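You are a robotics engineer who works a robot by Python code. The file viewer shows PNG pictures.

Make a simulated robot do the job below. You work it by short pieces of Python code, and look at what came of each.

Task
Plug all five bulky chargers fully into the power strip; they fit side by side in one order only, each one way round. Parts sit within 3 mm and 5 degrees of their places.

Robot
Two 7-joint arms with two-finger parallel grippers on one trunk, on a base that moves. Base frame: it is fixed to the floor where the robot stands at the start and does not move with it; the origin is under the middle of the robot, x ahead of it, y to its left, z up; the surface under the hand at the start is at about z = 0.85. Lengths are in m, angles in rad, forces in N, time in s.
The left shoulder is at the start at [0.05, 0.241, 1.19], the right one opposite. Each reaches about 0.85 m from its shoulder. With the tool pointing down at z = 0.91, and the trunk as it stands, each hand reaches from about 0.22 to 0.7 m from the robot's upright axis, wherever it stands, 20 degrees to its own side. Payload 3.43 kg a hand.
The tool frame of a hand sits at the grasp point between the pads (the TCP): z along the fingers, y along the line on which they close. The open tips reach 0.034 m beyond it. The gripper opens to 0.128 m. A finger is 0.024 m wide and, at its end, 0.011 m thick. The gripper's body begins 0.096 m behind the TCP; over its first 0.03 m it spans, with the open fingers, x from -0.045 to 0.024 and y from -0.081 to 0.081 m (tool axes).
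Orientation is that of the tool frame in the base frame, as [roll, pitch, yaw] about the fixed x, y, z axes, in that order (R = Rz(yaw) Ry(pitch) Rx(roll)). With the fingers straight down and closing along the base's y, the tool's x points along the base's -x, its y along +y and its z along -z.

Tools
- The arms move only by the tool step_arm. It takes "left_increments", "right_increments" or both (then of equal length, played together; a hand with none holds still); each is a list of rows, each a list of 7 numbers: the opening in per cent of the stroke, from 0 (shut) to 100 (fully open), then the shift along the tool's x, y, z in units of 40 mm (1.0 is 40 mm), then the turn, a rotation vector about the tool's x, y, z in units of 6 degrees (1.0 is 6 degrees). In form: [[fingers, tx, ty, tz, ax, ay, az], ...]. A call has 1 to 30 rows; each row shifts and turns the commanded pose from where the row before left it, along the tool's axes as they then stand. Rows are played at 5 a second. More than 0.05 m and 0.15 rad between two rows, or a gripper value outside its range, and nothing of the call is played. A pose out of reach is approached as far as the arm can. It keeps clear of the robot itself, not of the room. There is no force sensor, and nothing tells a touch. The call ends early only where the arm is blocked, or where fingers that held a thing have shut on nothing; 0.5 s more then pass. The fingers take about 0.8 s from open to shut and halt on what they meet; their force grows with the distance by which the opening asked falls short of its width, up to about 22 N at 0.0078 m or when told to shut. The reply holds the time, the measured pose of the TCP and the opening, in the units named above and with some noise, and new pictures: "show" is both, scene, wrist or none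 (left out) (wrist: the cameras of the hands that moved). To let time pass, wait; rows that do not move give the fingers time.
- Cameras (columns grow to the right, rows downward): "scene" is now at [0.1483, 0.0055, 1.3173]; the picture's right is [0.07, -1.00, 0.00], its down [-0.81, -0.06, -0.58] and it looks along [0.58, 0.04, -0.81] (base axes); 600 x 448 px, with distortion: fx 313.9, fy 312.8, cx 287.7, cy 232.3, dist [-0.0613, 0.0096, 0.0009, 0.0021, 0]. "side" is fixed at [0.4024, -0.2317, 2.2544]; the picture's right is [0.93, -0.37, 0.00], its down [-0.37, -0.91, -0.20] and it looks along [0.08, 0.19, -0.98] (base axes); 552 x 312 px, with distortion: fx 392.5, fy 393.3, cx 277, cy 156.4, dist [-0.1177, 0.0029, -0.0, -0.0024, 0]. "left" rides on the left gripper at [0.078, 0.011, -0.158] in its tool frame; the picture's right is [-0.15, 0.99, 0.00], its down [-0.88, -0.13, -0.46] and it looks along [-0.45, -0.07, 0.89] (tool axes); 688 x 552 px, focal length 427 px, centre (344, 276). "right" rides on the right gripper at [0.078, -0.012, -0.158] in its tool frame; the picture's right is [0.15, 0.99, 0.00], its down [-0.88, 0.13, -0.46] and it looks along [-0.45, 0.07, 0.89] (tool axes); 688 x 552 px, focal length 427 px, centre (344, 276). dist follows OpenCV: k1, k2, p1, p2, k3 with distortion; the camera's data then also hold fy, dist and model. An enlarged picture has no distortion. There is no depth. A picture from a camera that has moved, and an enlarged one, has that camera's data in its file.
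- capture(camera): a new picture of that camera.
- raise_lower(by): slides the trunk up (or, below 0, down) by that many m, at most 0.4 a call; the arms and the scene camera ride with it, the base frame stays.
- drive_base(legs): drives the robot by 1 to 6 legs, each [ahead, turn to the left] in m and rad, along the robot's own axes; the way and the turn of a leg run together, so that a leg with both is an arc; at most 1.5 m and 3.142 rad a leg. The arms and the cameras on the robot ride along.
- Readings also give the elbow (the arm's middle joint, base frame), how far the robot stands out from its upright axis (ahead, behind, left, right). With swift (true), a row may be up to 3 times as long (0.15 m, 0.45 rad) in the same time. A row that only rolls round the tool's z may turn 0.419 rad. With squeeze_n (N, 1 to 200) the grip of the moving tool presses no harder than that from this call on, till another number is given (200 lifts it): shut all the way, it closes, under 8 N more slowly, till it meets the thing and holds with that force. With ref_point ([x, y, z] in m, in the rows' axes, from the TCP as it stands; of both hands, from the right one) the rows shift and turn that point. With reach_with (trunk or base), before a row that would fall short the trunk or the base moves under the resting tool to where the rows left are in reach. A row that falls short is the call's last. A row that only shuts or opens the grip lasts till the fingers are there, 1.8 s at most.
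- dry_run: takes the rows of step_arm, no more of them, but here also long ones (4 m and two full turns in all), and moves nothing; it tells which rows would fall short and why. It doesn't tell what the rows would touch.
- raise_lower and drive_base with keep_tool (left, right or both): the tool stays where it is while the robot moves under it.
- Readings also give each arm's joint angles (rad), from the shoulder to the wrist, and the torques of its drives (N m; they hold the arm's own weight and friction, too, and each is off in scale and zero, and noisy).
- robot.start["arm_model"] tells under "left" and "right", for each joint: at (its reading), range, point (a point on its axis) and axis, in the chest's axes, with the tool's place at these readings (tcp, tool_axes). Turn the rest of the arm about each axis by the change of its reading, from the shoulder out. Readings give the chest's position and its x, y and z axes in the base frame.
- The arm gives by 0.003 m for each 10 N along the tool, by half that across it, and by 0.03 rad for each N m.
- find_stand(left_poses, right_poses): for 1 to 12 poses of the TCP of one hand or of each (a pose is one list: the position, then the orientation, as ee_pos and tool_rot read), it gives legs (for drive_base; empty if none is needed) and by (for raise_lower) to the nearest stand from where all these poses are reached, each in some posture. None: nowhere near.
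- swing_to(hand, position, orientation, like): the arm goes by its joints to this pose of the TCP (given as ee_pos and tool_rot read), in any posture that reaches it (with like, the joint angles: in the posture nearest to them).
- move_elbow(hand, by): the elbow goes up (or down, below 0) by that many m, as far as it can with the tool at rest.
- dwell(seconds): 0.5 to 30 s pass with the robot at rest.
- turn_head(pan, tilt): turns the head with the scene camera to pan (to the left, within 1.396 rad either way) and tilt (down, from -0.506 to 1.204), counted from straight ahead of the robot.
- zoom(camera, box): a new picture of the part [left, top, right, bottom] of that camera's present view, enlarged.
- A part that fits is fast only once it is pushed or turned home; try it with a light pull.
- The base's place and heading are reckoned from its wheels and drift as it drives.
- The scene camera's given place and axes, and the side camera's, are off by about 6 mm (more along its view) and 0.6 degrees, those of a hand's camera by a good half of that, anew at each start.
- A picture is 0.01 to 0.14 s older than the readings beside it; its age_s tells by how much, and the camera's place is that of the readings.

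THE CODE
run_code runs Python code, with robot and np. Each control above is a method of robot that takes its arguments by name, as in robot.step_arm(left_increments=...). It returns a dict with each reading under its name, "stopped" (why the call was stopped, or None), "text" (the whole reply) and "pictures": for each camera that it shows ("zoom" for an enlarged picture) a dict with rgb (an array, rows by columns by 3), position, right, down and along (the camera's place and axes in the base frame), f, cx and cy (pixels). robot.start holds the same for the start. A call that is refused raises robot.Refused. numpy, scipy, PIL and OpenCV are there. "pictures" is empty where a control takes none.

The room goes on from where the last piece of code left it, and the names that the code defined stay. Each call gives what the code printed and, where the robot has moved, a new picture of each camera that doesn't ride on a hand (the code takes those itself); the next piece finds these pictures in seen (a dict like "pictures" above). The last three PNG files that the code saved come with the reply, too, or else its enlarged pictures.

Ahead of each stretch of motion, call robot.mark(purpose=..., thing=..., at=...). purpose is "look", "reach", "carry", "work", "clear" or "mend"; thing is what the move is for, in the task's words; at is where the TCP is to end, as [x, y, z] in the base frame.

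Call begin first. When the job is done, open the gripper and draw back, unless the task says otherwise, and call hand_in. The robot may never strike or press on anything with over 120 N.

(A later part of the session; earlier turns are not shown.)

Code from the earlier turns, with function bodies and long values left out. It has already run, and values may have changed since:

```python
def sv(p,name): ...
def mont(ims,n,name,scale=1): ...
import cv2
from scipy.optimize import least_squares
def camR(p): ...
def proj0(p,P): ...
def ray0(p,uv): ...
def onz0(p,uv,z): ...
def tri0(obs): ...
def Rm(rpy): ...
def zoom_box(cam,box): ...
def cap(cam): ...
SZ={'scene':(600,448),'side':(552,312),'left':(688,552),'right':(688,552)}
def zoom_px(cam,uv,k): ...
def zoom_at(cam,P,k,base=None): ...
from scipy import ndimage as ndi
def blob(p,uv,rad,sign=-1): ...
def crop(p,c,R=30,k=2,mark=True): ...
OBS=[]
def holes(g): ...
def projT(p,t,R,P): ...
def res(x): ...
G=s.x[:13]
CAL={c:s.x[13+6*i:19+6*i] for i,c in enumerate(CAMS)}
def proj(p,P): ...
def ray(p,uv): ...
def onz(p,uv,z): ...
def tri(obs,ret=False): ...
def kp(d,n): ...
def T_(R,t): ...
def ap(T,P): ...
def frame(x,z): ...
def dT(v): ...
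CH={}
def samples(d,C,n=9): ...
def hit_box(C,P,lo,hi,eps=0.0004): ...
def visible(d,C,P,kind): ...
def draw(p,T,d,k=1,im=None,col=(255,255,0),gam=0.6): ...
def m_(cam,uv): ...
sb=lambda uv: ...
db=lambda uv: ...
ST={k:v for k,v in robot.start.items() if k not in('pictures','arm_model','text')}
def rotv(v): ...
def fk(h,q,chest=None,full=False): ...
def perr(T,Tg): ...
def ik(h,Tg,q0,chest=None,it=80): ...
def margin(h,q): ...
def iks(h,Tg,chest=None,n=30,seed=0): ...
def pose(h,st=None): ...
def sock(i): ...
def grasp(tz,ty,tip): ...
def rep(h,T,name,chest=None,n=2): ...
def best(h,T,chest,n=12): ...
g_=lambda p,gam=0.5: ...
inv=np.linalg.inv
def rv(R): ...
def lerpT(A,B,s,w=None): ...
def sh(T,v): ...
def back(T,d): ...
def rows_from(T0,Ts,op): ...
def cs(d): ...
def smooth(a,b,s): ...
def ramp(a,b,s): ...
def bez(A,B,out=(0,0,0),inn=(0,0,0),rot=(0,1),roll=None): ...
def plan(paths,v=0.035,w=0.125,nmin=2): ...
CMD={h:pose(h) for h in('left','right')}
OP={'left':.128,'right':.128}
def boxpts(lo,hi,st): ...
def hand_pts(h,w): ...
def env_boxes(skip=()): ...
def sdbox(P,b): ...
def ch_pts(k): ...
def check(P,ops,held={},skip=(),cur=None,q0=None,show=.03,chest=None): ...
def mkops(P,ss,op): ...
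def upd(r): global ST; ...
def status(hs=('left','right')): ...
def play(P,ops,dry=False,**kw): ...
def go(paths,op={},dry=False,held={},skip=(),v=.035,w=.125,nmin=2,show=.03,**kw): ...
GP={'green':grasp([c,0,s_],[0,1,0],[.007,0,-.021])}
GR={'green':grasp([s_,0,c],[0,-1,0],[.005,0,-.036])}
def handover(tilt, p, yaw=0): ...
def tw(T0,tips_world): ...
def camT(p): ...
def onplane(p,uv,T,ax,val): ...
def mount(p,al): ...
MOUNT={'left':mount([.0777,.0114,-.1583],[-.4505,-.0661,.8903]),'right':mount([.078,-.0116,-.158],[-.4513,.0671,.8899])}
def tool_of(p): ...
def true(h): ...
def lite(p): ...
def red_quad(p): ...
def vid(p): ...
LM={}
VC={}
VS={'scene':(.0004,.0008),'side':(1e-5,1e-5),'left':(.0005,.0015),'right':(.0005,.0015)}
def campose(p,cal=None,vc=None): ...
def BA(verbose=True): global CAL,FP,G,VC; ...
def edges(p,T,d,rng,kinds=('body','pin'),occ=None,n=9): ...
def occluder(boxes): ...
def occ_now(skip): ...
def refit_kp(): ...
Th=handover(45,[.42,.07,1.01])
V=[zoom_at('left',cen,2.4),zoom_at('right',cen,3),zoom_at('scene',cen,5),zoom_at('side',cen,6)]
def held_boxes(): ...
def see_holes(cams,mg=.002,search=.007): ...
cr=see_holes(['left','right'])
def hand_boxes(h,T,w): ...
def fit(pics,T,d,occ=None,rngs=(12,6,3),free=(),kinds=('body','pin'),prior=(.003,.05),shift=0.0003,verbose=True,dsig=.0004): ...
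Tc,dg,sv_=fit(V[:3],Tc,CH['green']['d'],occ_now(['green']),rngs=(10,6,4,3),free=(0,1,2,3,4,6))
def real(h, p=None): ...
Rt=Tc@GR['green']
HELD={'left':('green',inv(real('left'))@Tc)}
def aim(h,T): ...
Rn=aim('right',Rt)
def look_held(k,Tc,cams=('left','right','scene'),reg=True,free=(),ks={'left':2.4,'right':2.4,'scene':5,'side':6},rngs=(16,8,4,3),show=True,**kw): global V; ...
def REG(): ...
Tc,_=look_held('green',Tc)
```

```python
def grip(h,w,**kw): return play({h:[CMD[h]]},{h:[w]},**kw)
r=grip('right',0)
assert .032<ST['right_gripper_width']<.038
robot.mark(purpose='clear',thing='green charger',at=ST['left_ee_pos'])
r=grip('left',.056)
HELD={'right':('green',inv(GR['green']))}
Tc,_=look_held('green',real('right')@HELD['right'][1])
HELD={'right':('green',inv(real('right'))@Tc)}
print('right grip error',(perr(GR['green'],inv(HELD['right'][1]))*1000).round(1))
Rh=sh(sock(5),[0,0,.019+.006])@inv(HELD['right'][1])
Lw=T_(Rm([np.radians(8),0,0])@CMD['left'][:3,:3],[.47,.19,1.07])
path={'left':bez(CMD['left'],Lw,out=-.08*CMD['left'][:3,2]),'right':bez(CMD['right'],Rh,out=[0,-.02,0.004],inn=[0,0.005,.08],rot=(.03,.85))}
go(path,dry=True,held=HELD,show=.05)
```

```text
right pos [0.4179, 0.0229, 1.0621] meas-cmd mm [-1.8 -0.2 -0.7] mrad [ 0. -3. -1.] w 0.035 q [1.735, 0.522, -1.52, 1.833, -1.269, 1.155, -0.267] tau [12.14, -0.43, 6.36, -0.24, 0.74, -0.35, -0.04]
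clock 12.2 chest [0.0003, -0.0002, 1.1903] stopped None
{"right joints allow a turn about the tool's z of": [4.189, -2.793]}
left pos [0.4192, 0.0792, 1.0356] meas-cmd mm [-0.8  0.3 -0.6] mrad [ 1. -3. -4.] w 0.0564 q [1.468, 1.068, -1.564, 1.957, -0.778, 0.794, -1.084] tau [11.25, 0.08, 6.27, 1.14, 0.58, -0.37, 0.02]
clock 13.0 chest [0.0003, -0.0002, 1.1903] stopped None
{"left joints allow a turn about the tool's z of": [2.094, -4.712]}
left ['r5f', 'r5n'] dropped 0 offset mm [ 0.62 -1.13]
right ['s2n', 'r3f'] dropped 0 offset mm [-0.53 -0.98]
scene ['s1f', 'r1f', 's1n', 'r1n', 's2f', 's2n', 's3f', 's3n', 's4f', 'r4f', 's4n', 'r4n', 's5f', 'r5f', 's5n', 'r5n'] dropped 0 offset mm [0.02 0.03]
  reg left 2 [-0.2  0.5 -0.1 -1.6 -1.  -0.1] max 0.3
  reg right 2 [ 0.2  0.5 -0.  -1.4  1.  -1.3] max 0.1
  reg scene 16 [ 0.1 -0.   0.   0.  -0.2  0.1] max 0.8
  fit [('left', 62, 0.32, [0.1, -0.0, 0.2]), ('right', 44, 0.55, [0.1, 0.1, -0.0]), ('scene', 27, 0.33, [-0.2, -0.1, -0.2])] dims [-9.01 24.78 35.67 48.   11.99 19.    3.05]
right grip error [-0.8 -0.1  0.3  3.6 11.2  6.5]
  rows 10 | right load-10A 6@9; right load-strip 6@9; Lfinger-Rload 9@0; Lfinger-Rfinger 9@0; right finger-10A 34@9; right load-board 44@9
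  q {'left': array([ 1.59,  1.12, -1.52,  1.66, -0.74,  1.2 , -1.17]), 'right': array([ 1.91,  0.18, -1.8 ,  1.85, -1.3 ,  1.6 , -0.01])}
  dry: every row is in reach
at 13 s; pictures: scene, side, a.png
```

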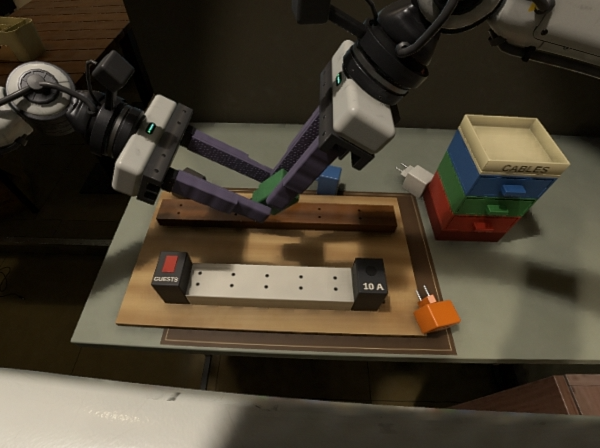

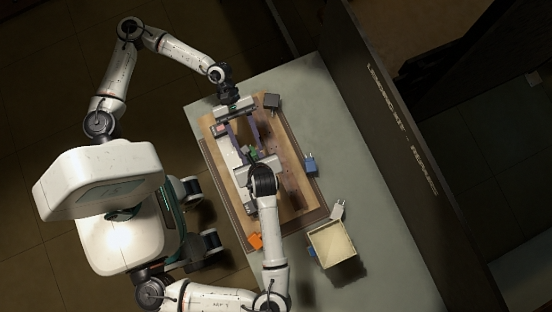

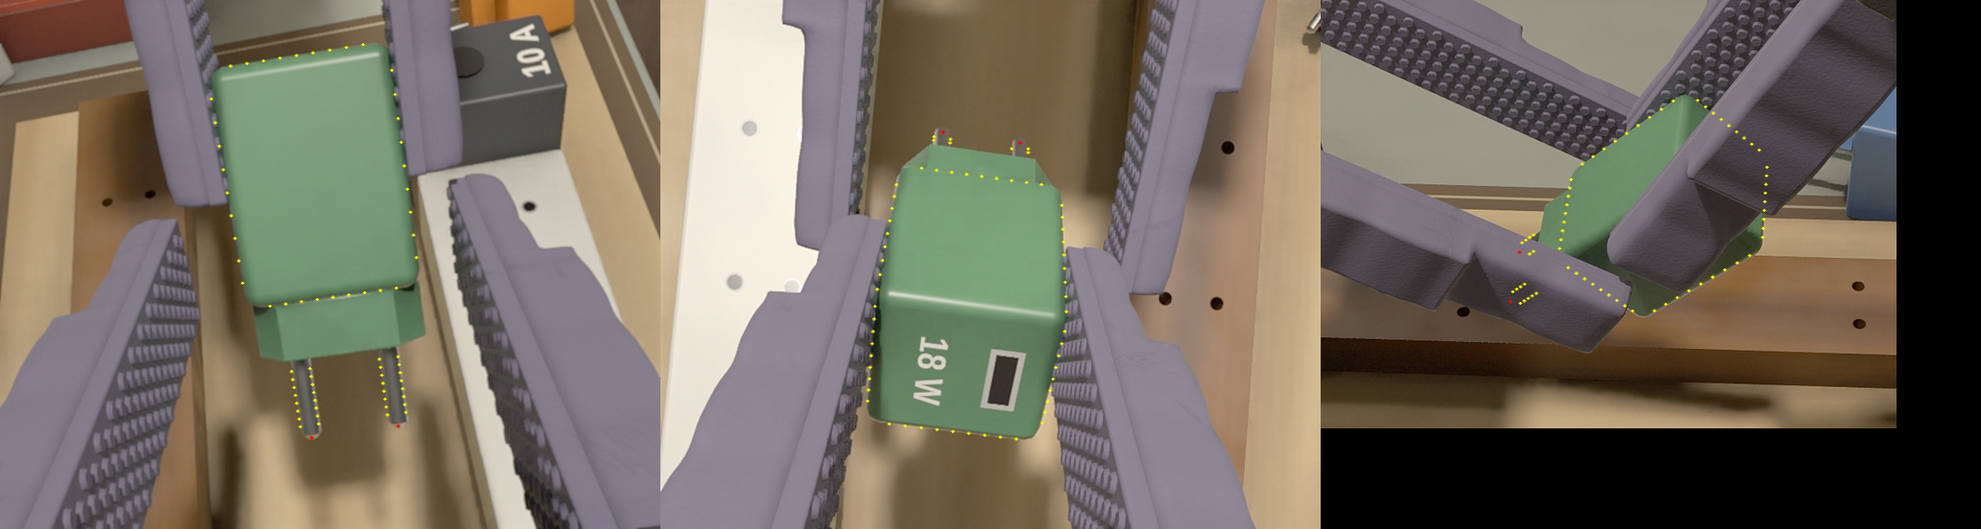

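```python
Rh=sh(sock(5),[0,0,.019+.008])@inv(HELD['right'][1])
path={'left':bez(CMD['left'],Lw,out=-.08*CMD['left'][:3,2]),'right':bez(CMD['right'],Rh,out=[0,-.02,0.004],inn=[0,0.005,.08],rot=(.03,.85))}
robot.mark(purpose='carry',thing='green charger',at=(sock(5)@inv(HELD['right'][1]))[:3,3].tolist())
r=go(path,v=.028)
def relerr(i,Tc,tag=''):
    S=sock(i); Rs=Rm([0,0,G[3]]); tip=ap(Tc,[0,0,.019]); e=Rs.T@(tip-S[:3,3]); a=Rs.T@rv(Tc[:3,:3]@S[:3,:3].T)
    print(tag,'pin tips vs socket (strip axes) mm',(e*1000).round(2),'neck',(Rs.T@(Tc[:3,3]-S[:3,3])*1000).round(2),'deg',np.degrees(a).round(2)); return e,a
Tc,_=look_held('green',true('right')@HELD['right'][1])
relerr(5,Tc); relerr(5,real('right')@HELD['right'][1],'by grip')
P=sock(5)[:3,3]+[0,0,.008]
mont([g_(zoom_at(c,P,6),.7) for c in('left','right','scene')],3,'b.png',.96)
```

```text
left pos [0.4697, 0.1885, 1.0694] meas-cmd mm [-0.3 -1.5 -0.6] mrad [-3.  1. -4.] w 0.0564 q [1.56, 1.121, -1.484, 1.658, -0.754, 1.21, -1.161] tau [12.06, -0.02, 6.46, 0.61, 0.66, -0.37, 0.04]
right pos [0.3584, -0.0475, 0.9931] meas-cmd mm [-0.4  0.5 -1.6] mrad [5. 2. 5.] w 0.035 q [1.908, 0.182, -1.801, 1.845, -1.293, 1.599, -0.016] tau [11.35, 2.13, 5.34, -1.46, -0.01, 0.22, 0.05]
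clock 15.4 chest [0.0004, -0.0002, 1.1909] stopped None
{"left joints allow a turn about the tool's z of": [1.92, -4.538], "right joints allow a turn about the tool's z of": [3.491, -2.967]}
left ['r2f', 's2n', 'r2n', 's3f', 'r3f', 's3n', 'r3n', 's4f', 'r4f', 's4n', 'r4n', 's5f', 'r5f', 's5n', 'r5n'] dropped 0 offset mm [ 2.16 -0.87]
right ['s4f', 'r4f', 's4n', 'r4n', 'r5f', 'r5n'] dropped 0 offset mm [ 0.42 -1.62]
scene ['s1f', 'r1f', 's1n', 'r1n', 's2f', 'r2f', 's2n', 'r2n', 's3f', 'r3f', 's3n', 'r3n', 's4f', 's4n'] dropped 0 offset mm [0.11 0.06]
  reg right 6 [ 0.2  1.2  0.6 -1.  -0.7 -0.4] max 0.6
  reg scene 14 [-0.  -0.  -0.1  0.1 -0.1  0. ] max 0.4
  reg left 15 [-1.3  0.5  0.7 -0.4 -2.2  0.8] max 3.1
  fit [('left', 45, 0.21, [0.0, 0.1, -0.1]), ('right', 40, 0.26, [0.0, 0.0, 0.1]), ('scene', 13, 0.34, [-0.1, -0.2, 0.0])] dims [-9.01 24.78 35.67 48.   11.99 19.    3.05]
 pin tips vs socket (strip axes) mm [0.28 0.32 7.41] neck [ 0.26  0.05 26.41] deg [ 0.8  -0.05  0.02]
by grip pin tips vs socket (strip axes) mm [0.13 0.15 8.65] neck [ 0.19  0.06 27.65] deg [0.27 0.17 0.24]
at 15 s; pictures: scene, side, a.png, b.png
```

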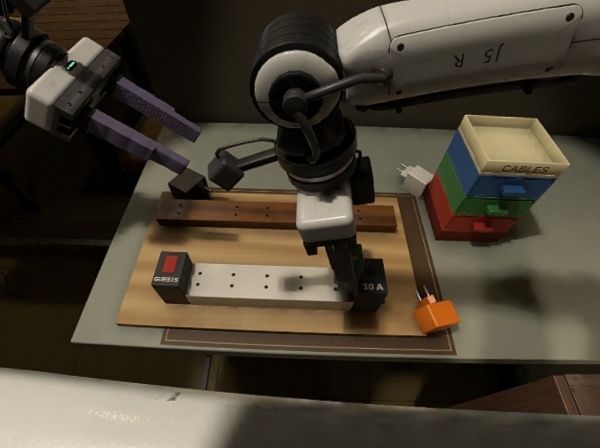

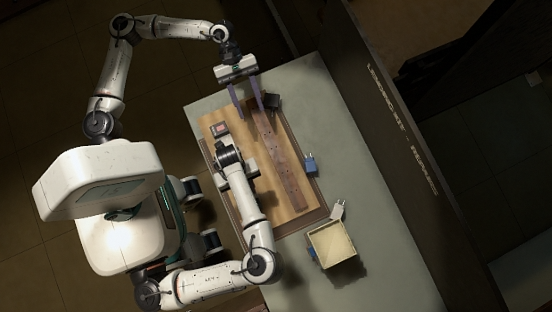

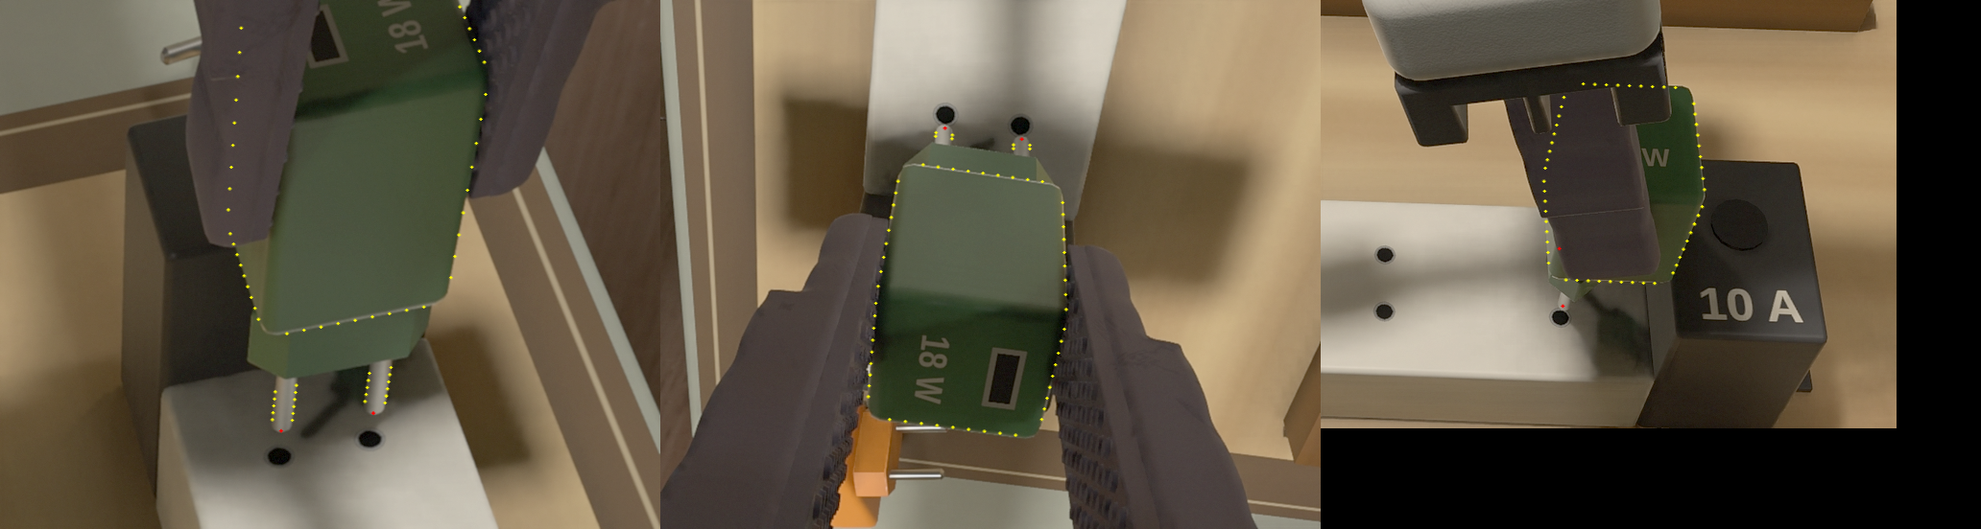

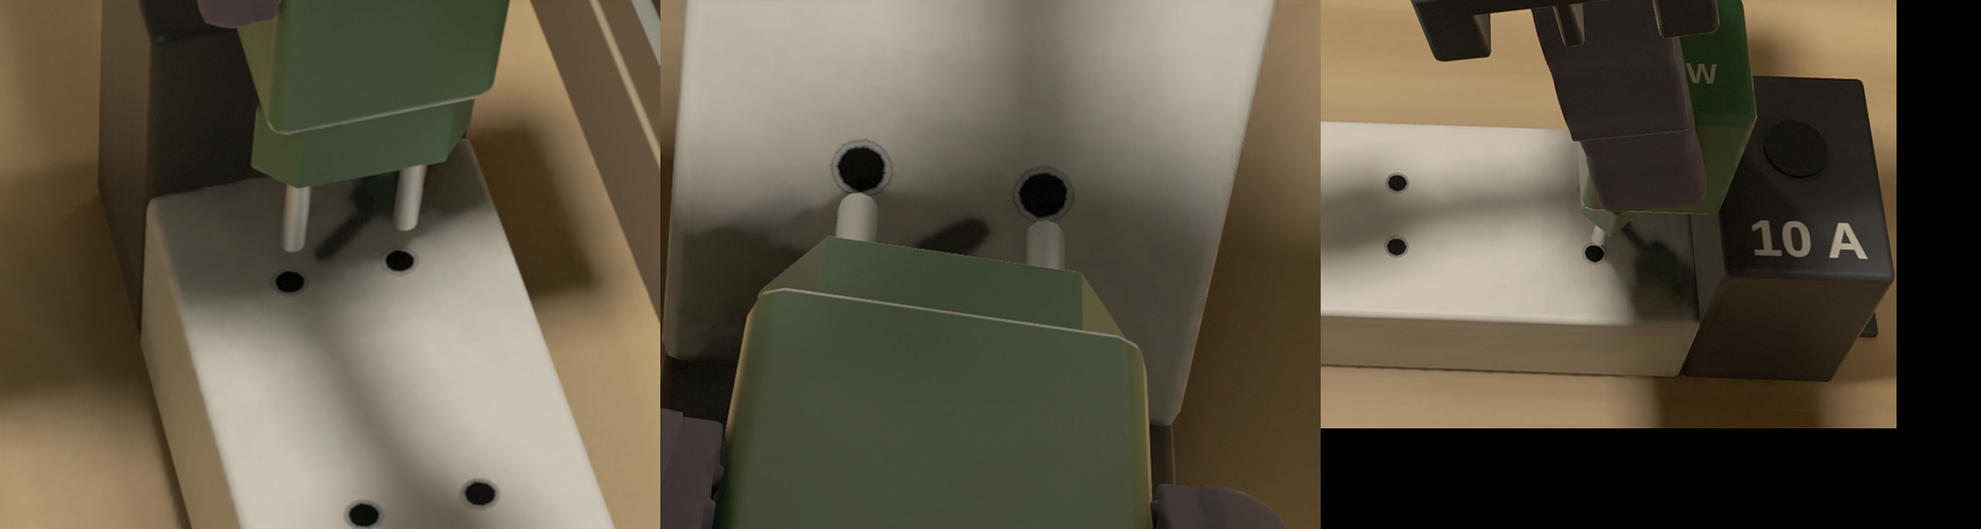

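```python
TAU0={}
def tare(h): TAU0[h]=np.array(ST[h+'_joint torques'])
def force(h,P=None):
    T,pts,A=fk(h,ST[h+'_joint angles'],None,True); P=ap(T,[0,0,.07]) if P is None else P
    J=np.cross(A,P-pts); w=np.array([1,1,1,1,2.5,2.5,2.5]); F=np.linalg.lstsq(J*w[:,None],(np.array(ST[h+'_joint torques'])-TAU0[h])*w,rcond=None)[0]
    print('  force by the hand N',F.round(1)); return F
def line(h,Tn,n,**kw):
    return play({h:[lerpT(CMD[h],Tn,(i+1)/n) for i in range(n)]},{h:[OP[h]]*n},**kw)
def to_depth(h,i,Tc,depth,krot=.7,kxy=1.):
    # command that puts the pin tips that deep into socket i
    S=sock(i); tip=ap(Tc,[0,0,.019]); goal=S[:3,3]-[0,0,depth]; goal[:2]=tip[:2]+kxy*(goal[:2]-tip[:2])
    dR=rotv(krot*rv(S[:3,:3]@Tc[:3,:3].T)); D=T_(dR,goal-dR@tip)
    return aim(h,D@real(h))
tare('right')
robot.mark(purpose='work',thing='green charger',at=(sock(5)@inv(HELD['right'][1]))[:3,3].tolist())
r=line('right',to_depth('right',5,Tc,.005),4); force('right')
Tc,_=look_held('green',true('right')@HELD['right'][1])
relerr(5,Tc); relerr(5,real('right')@HELD['right'][1],'by grip')
mont([g_(zoom_at(c,P,6),.7) for c in('left','right','scene')],3,'b.png',.96)
```

```text
right pos [0.3581, -0.0462, 0.982] meas-cmd mm [-0.5  1.3 -0.3] mrad [ 7. -1.  5.] w 0.035 q [1.89, 0.168, -1.82, 1.847, -1.316, 1.585, 0.0] tau [11.92, 1.66, 5.33, -0.97, 0.32, 0.24, 0.02]
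clock 16.5 chest [0.0005, -0.0002, 1.1909] stopped None
{"right joints allow a turn about the tool's z of": [3.491, -2.967]}
  force by the hand N [-1.1  0.1  1.4]
left ['s1n', 'r2f', 's2n', 'r2n', 's3f', 'r3f', 's3n', 'r3n', 's4f', 'r4f', 's4n', 'r4n', 'r5f', 'r5n'] dropped 0 offset mm [ 0.46 -0.86]
right ['s4f', 'r4f', 's4n', 'r4n', 'r5f', 'r5n'] dropped 0 offset mm [-1.01 -0.44]
scene ['s1f', 'r1f', 's1n', 'r1n', 's2f', 's2n', 'r2n', 's3f', 's3n', 'r3n', 's4n'] dropped 0 offset mm [0.1  0.03]
  reg scene 11 [-0.   0.  -0.1  0.1 -0.1  0.1] max 0.6
  reg right 6 [ 1.2  0.7  0.6  1.5  0.4 -0.1] max 0.6
  reg left 14 [-0.3  1.1 -0.2  0.6 -0.4  0.1] max 0.4
  fit [('left', 46, 0.26, [0.0, 0.1, -0.2]), ('right', 46, 0.71, [0.1, 0.1, 0.1]), ('scene', 7, 0.73, [-0.1, -0.2, 0.0])] dims [-9.01 24.78 35.67 48.   11.99 19.    3.05]
 pin tips vs socket (strip axes) mm [ 0.26  1.28 -4.38] neck [ 0.07  0.9  14.62] deg [ 1.14 -0.57 -0.09]
by grip pin tips vs socket (strip axes) mm [-0.31  0.29 -3.61] neck [-0.32  0.37 15.39] deg [-0.24 -0.02  0.2 ]
at 17 s; pictures: scene, side, a.png, b.png
```

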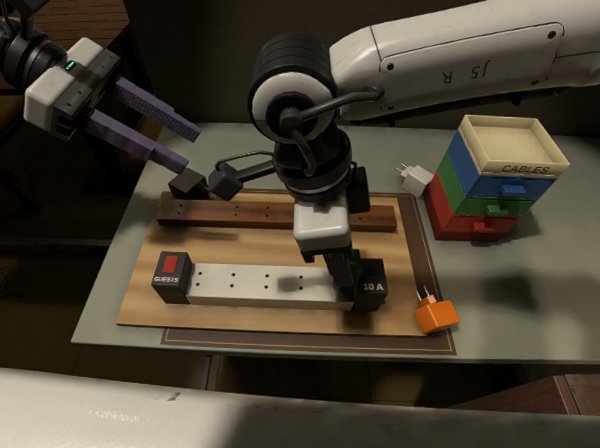

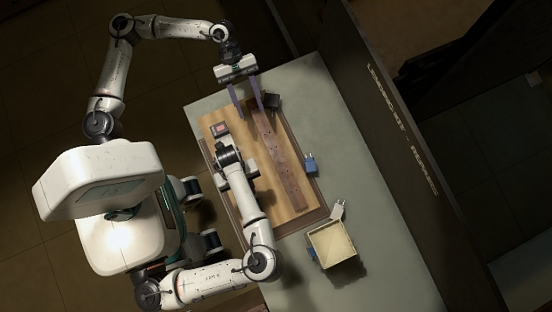

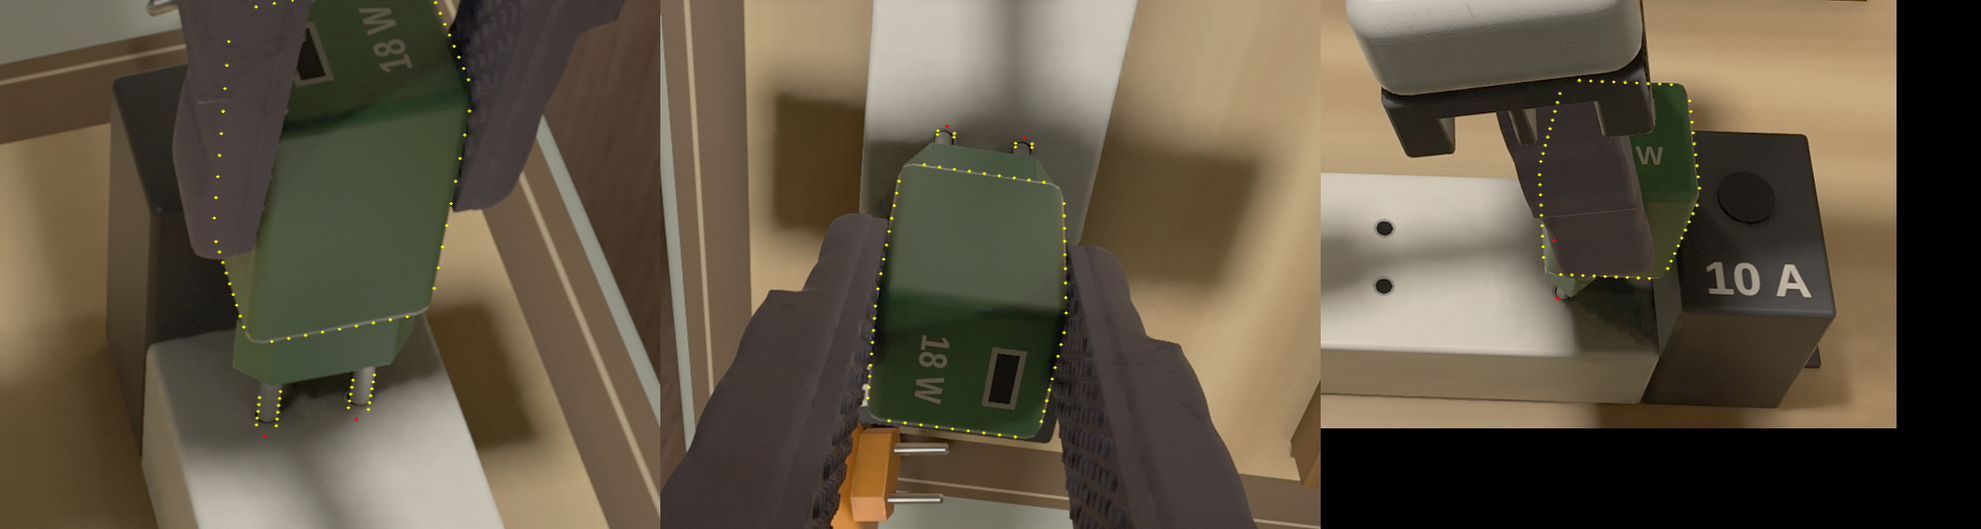

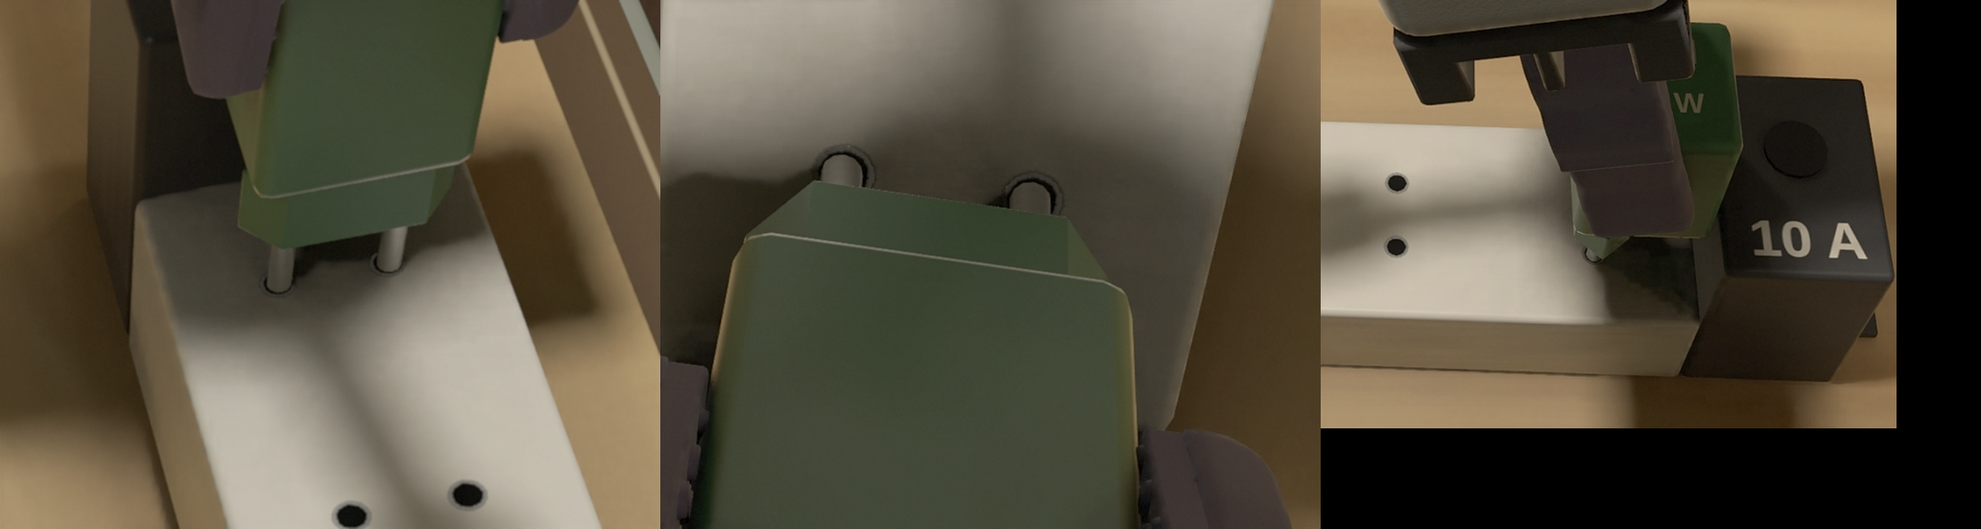

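```python
r=line('right',sh(CMD['right'],[0.0002,-.0005,-.0195]),6); force('right')
Tc,_=look_held('green',true('right')@HELD['right'][1],kinds=('body',))
relerr(5,Tc); relerr(5,real('right')@HELD['right'][1],'by grip')
mont([g_(zoom_at(c,P,6),.6) for c in('left','right','scene')],3,'b.png',.96)
```

```text
right pos [0.3576, -0.0476, 0.9665] meas-cmd mm [-1.2  0.4  3.7] mrad [ 7. -2.  6.] w 0.035 q [1.864, 0.164, -1.841, 1.85, -1.349, 1.56, 0.009] tau [7.47, 0.41, 2.33, -0.59, 0.44, -0.49, 0.02]
clock 18.0 chest [-0.0003, 0.0007, 1.1907] stopped None
{"right joints allow a turn about the tool's z of": [3.316, -2.967]}
  force by the hand N [ -1.5  -0.7 -11.7]
left ['r2f', 's2n', 'r2n', 's3f', 'r3f', 's3n', 'r3n', 's4f', 'r4f', 's4n', 'r4n', 'r5f', 'r5n'] dropped 0 offset mm [ 1.76 -0.17]
right ['s4f', 'r4f', 's4n', 'r4n', 'r5f', 'r5n'] dropped 0 offset mm [-0.45  1.34]
scene ['s1f', 'r1f', 's1n', 'r1n', 's2f', 's2n', 's3f', 's3n', 's4n'] dropped 0 offset mm [0.09 0.02]
  reg left 13 [-0.8  0.9  0.1  1.5 -1.8 -2.1] max 0.5
  reg right 6 [-0.5 -0.4 -1.2  1.6  1.  -2.4] max 0.4
  reg scene 9 [-0.  -0.  -0.1  0.  -0.1  0.1] max 0.6
  fit [('left', 24, 0.21, [0.0, 0.2, -0.2]), ('right', 41, 0.38, [0.1, 0.0, 0.2]), ('scene', 9, 0.71, [-0.1, -0.2, -0.0])] dims [-9.01 24.78 35.67 48.   11.99 19.    3.05]
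 pin tips vs socket (strip axes) mm [  0.03   1.81 -18.9 ] neck [-0.09  1.2   0.09] deg [ 1.84 -0.36 -0.07]
by grip pin tips vs socket (strip axes) mm [ -0.24   0.32 -18.34] neck [-0.3   0.34  0.66] deg [-0.07 -0.18  0.27]
at 18 s; pictures: scene, side, a.png, b.png
```

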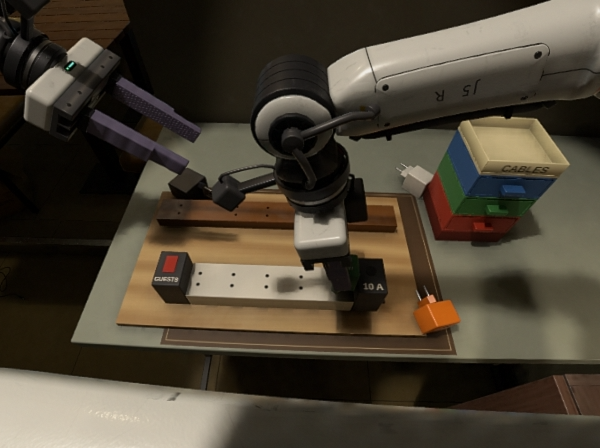

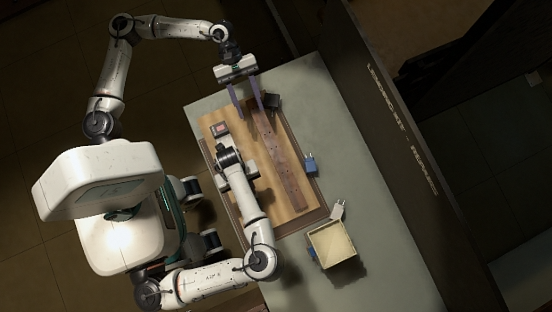

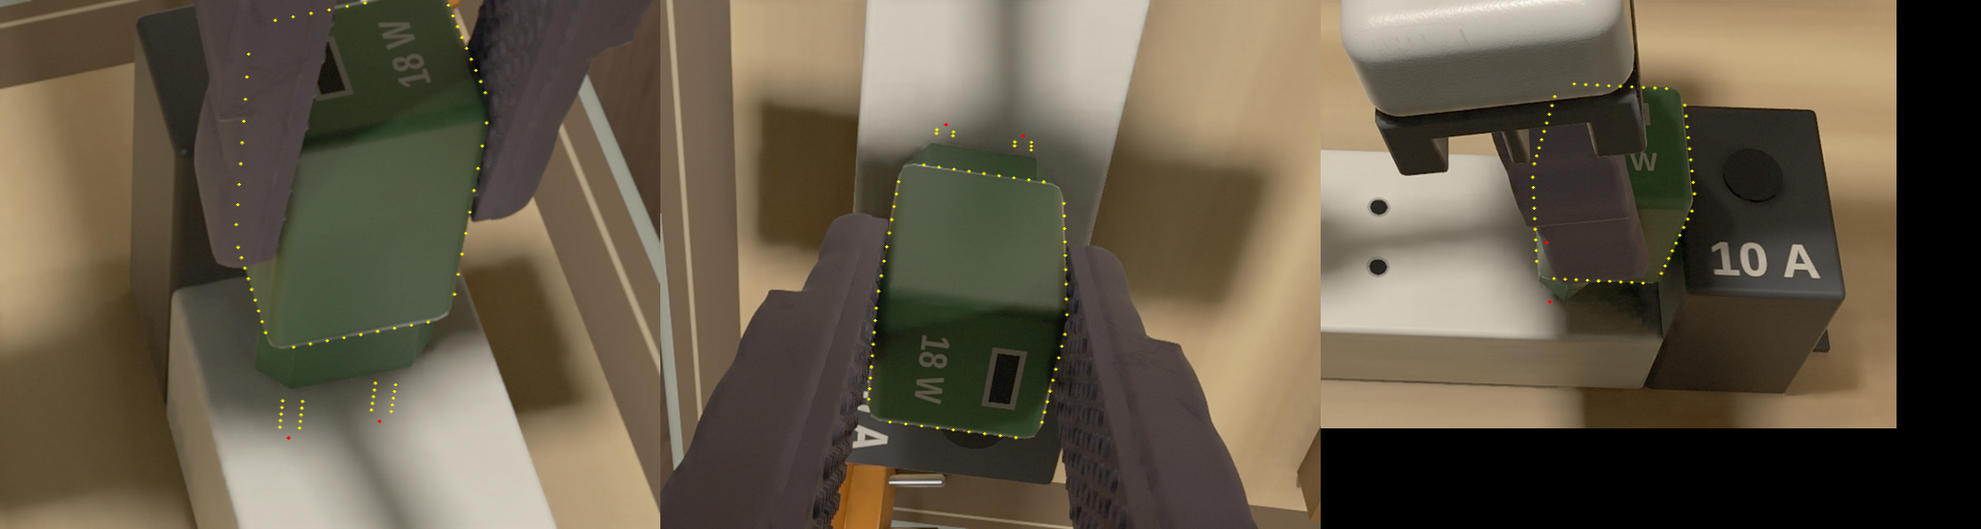

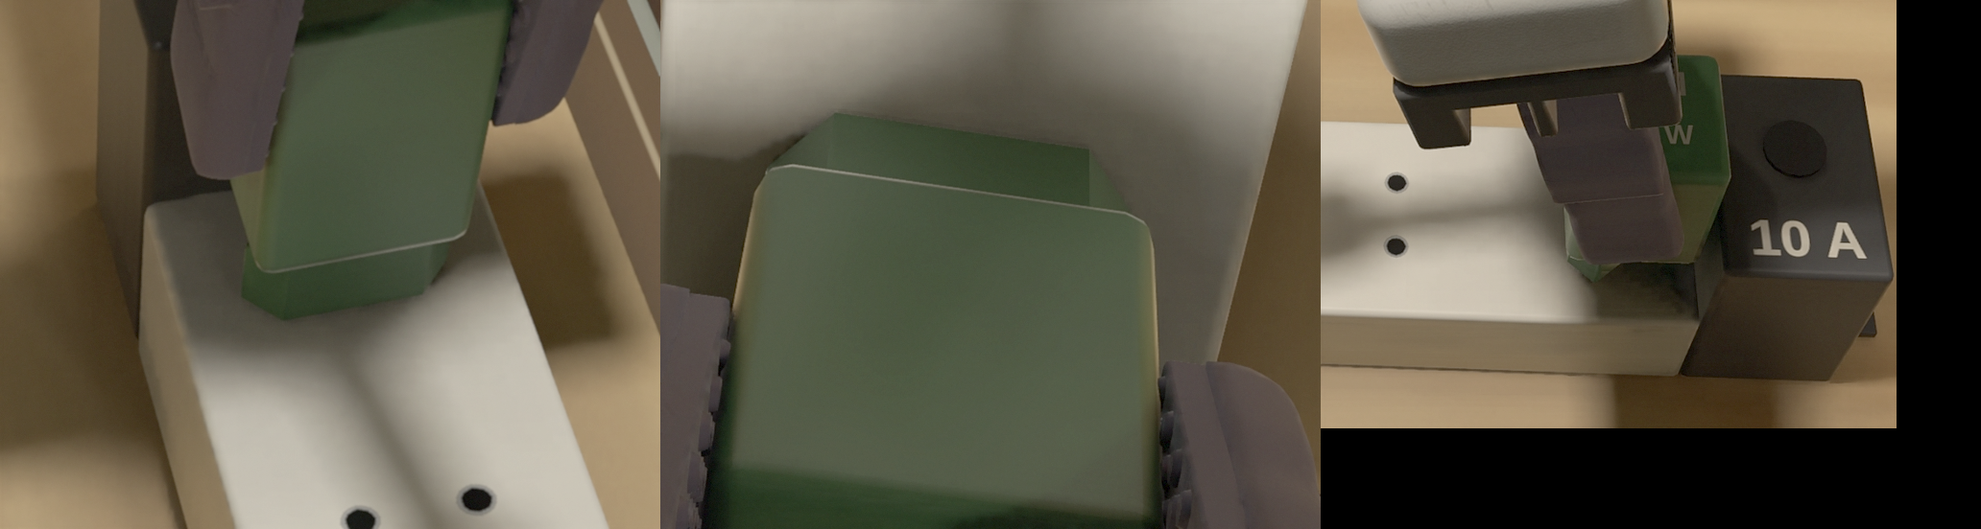

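```python
def snap(cam,P,k=6):
    see_holes([cam]); REG(); return zoom_at(cam,P,k)
def travel(p0,p1,P,R=22,S=28):
    """vertical travel (mm) of the feature at P between two registered pictures"""
    u0=proj(p0,P)[0]; u1=proj(p1,P)[0]
    f=lambda p,u,r:cv2.getRectSubPix(np.ascontiguousarray(np.sqrt(p['rgb'].astype(np.float32))),(2*r+1,2*r+1),(float(u[0]),float(u[1])))
    m=cv2.matchTemplate(f(p1,u1,R+S),f(p0,u0,R),cv2.TM_CCOEFF_NORMED); mm=cv2.resize(m,None,fx=5,fy=5,interpolation=cv2.INTER_CUBIC)
    iy,ix=np.unravel_index(np.argmax(mm),mm.shape); d=(np.array([ix,iy])+.5)/5-.5-S; e=proj(p1,P+[0,0,.001])[0]-u1
    return round(float(d@e/(e@e)),2),d.round(1),round(float(m.max()),3)
A0=snap('left',P); feat=ap(sock(5),[-.007,-.013,-.004])
r=line('right',sh(CMD['right'],[0,0,-.003]),2); force('right')
A1=snap('left',P); print('travel',travel(A0,A1,feat))
relerr(5,real('right')@HELD['right'][1],'by grip')
mont([g_(A0,.6),g_(A1,.6)],2,'a.png',1.3)
```

```text
right pos [0.3578, -0.0475, 0.9665] meas-cmd mm [-1.   0.5  6.7] mrad [ 7. -1.  5.] w 0.035 q [1.862, 0.162, -1.841, 1.847, -1.347, 1.562, 0.005] tau [5.22, -0.23, 1.09, 0.23, 0.22, -1.12, 0.15]
clock 18.5 chest [-0.0008, 0.0007, 1.1908] stopped None
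{"right joints allow a turn about the tool's z of": [3.316, -2.967]}
  force by the hand N [ -1.2  -0.4 -18.9]
left ['r2f', 's2n', 'r2n', 's3f', 'r3f', 's3n', 'r3n', 's4f', 'r4f', 's4n', 'r4n', 'r5f', 'r5n'] dropped 0 offset mm [ 1.75 -0.13]
  reg left 13 [-0.9  0.9  0.   1.6 -1.7 -2.2] max 0.5
travel (-0.08, array([0.2, 0.4]), 0.978)
by grip pin tips vs socket (strip axes) mm [ -0.54   0.61 -18.07] neck [-0.54  0.68  0.93] deg [-0.19  0.01  0.34]
at 19 s; pictures: scene, side, a.png
```

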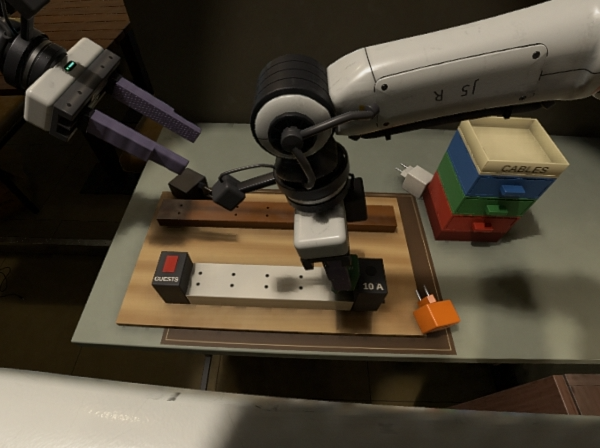

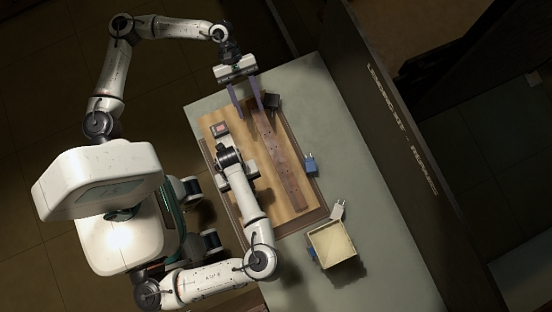

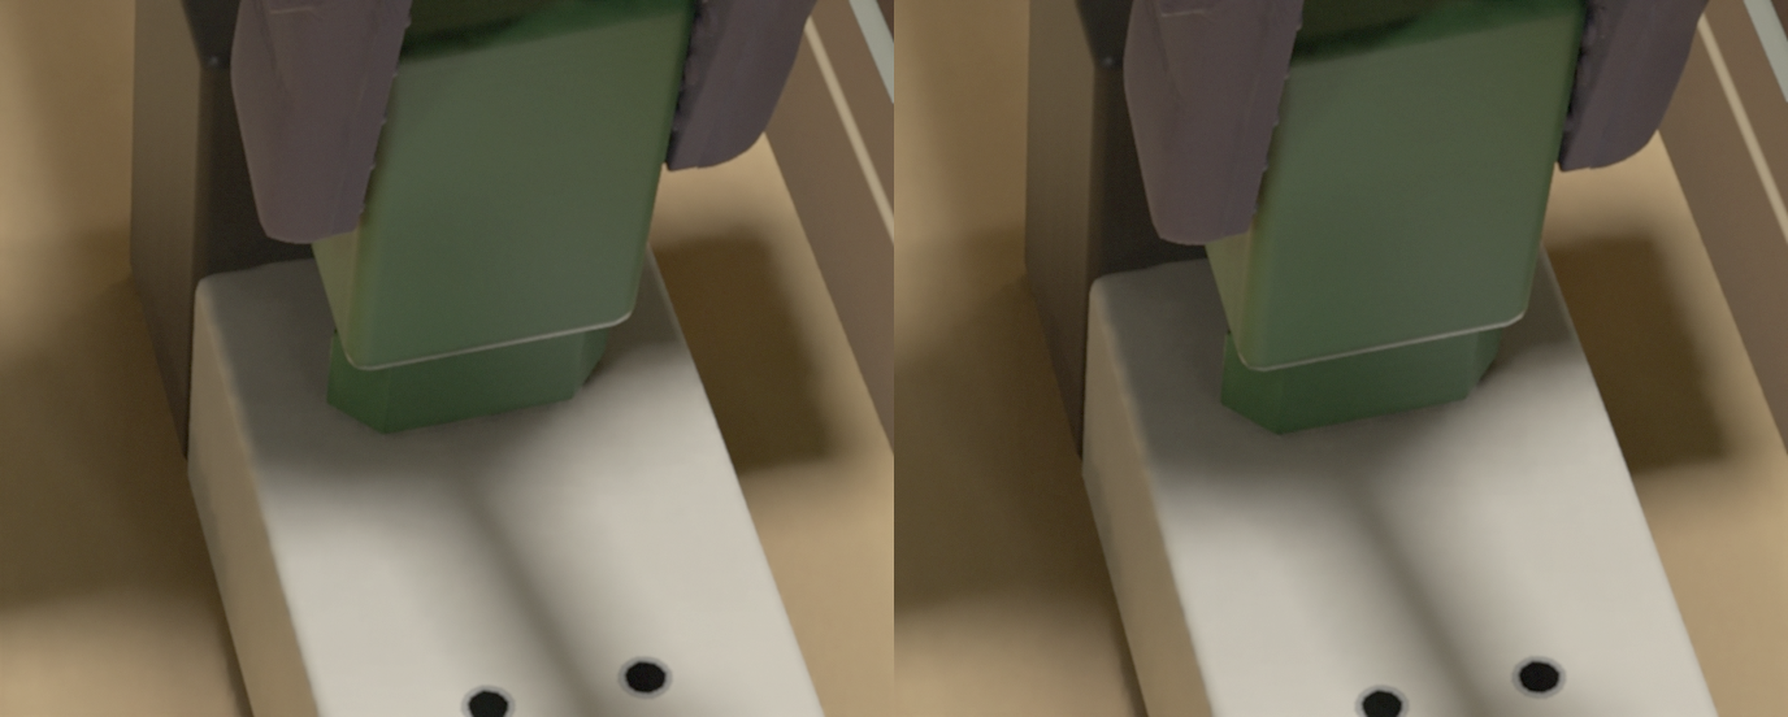

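```python
r=line('right',sh(CMD['right'],[0,0,.0090]),3); force('right')
A2=snap('left',P); print('travel',travel(A1,A2,feat))
mont([g_(A1,.6),g_(A2,.6)],2,'a.png',1.3)
```

```text
right pos [0.358, -0.0478, 0.9665] meas-cmd mm [-0.8  0.2 -2.3] mrad [ 8. -0.  7.] w 0.035 q [1.864, 0.168, -1.84, 1.85, -1.346, 1.56, 0.005] tau [13.33, 2.14, 5.71, -1.28, 0.21, 0.92, 0.01]
clock 19.3 chest [0.0004, 0.0003, 1.19] stopped None
{"right joints allow a turn about the tool's z of": [3.316, -2.967]}
  force by the hand N [-0.7 -1.1  5.5]
left ['r2f', 's2n', 'r2n', 's3f', 'r3f', 's3n', 'r3n', 's4f', 'r4f', 's4n', 'r4n', 'r5f', 'r5n'] dropped 0 offset mm [ 1.56 -0.14]
  reg left 13 [-0.8  1.   0.3  2.2 -1.5 -0.8] max 0.5
travel (-0.05, array([-0.4,  0.2]), 0.978)
at 19 s; pictures: scene, side, a.png
```

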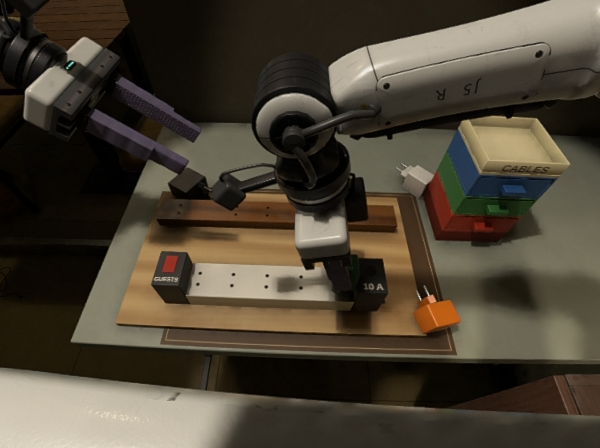

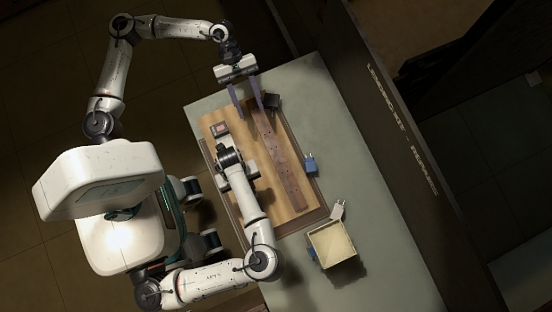

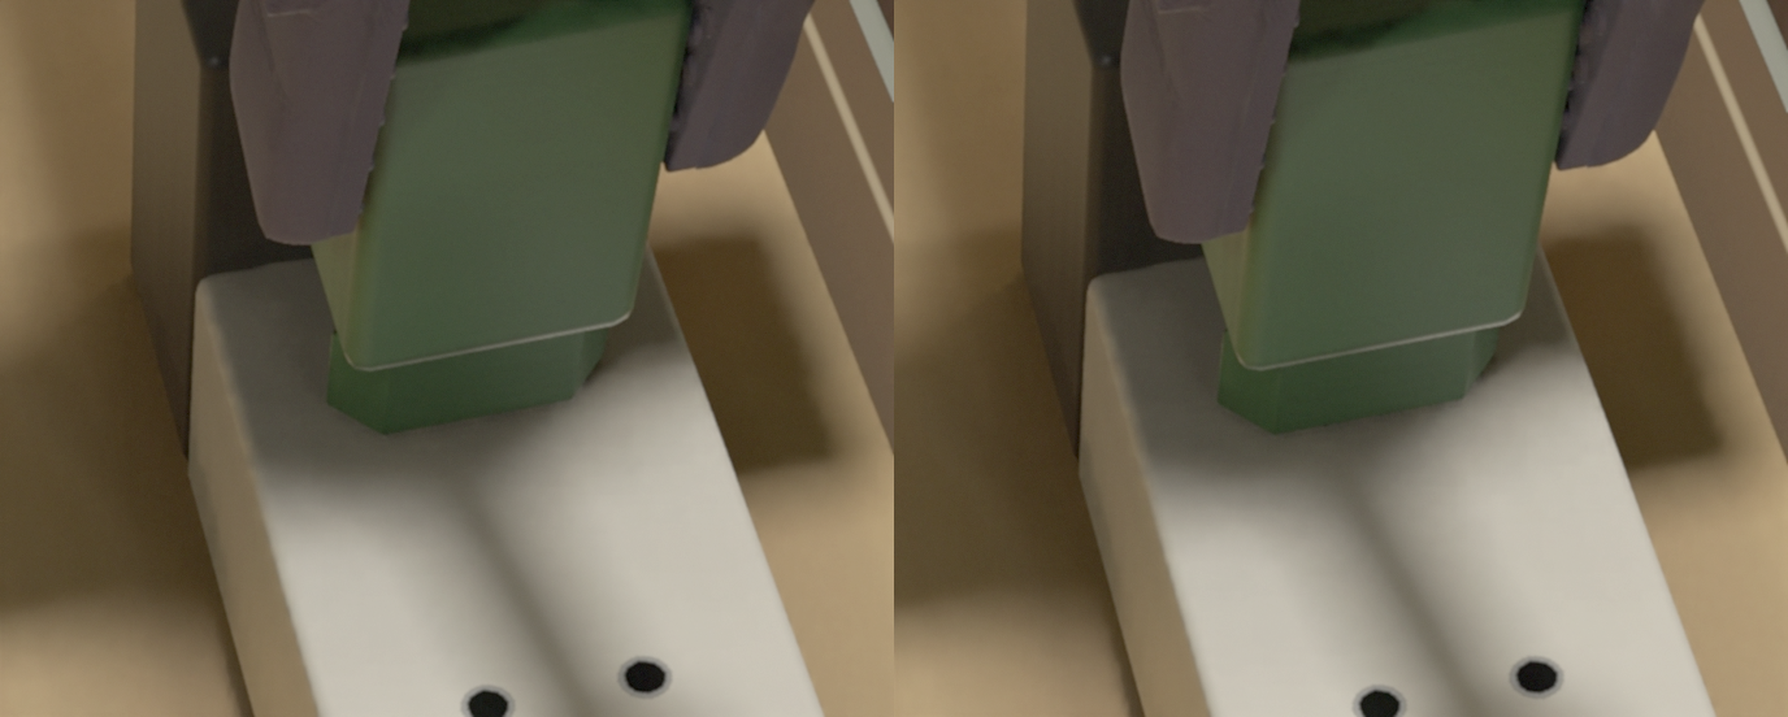

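```python
robot.mark(purpose='clear',thing='green charger',at=ST['right_ee_pos'])
Tn=sh(CMD['right'],[0,0,-.0015]); r=play({'right':[Tn,Tn]},{'right':[.056,.056]})
HELD={}; CH['green']['T']=sock(5)
BA(False); print({c:(CAL[c]*1000).round(1) for c in CAL}); CH['green']['T']=sock(5)
Tb,db_=look_held('blue',CH['blue']['T'],cams=('left','scene','side'),free=(0,1,2,3)); print(Tb,(Tb-CH['blue']['T'])[:3,3])
```

```text
right pos [0.3573, -0.048, 0.9661] meas-cmd mm [-1.5  0.  -1.2] mrad [1. 1. 7.] w 0.0563 q [1.862, 0.161, -1.843, 1.848, -1.346, 1.566, 0.009] tau [11.87, 1.6, 5.48, -1.47, 0.11, 0.35, -0.02]
clock 20.3 chest [0.0003, 0.0002, 1.1904] stopped None
{"right joints allow a turn about the tool's z of": [3.316, -2.967]}
G [ 354.32   52.25  900.19   37.78   52.36  149.64  -14.43  174.58   67.83   10.49  -85.27 -159.1    18.92] sd [0.37 0.4  0.79 1.3  0.11] FP [11.624   0.8344 33.4949]
{'scene': array([ -1.5,  -1. , -18. ,   0.3,   2.1,  -5.2]), 'side': array([-2.3,  0.9,  9.8,  0.5, -3.6,  4.8]), 'left': array([ 1.1,  1.8,  2.3, -0.8, -4.1,  2.4]), 'right': array([ 2.8,  4.5, -4. ,  2.1,  4.5,  3.5])}
left ['s1n', 'r2f', 's2n', 'r2n', 's3f', 'r3f', 's3n', 'r3n', 's4f', 'r4f', 's4n', 'r4n', 'r5f', 'r5n'] dropped 0 offset mm [0.82 0.28]
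scene ['s1f', 'r1f', 's1n', 'r1n', 's2f', 's2n', 's3f', 's3n', 's4n'] dropped 0 offset mm [ 0.08 -0.01]
  reg scene 9 [-0.1 -0.  -0.  -0.1  0.1  0.1] max 0.4
  reg left 14 [-0.5  0.4  0.3  1.7 -0.7 -0.3] max 0.4
  fit [('left', 74, 0.22, [0.0, -0.1, 0.0]), ('scene', 0, None, [-0.0, -0.0, -0.0]), ('side', 79, 0.16, [-0.1, 0.1, -0.0])] dims [-14.41  42.88  36.2   39.4   12.    19.     3.  ]
[[ 0.0066 -0.9767  0.2147  0.6023]
 [ 0.0096  0.2147  0.9766 -0.0156]
 [-0.9999 -0.0043  0.0108  0.8937]
 [ 0.      0.      0.      1.    ]] [-0.0017 -0.0007  0.0019]
at 20 s; pictures: scene, side, a.png
```

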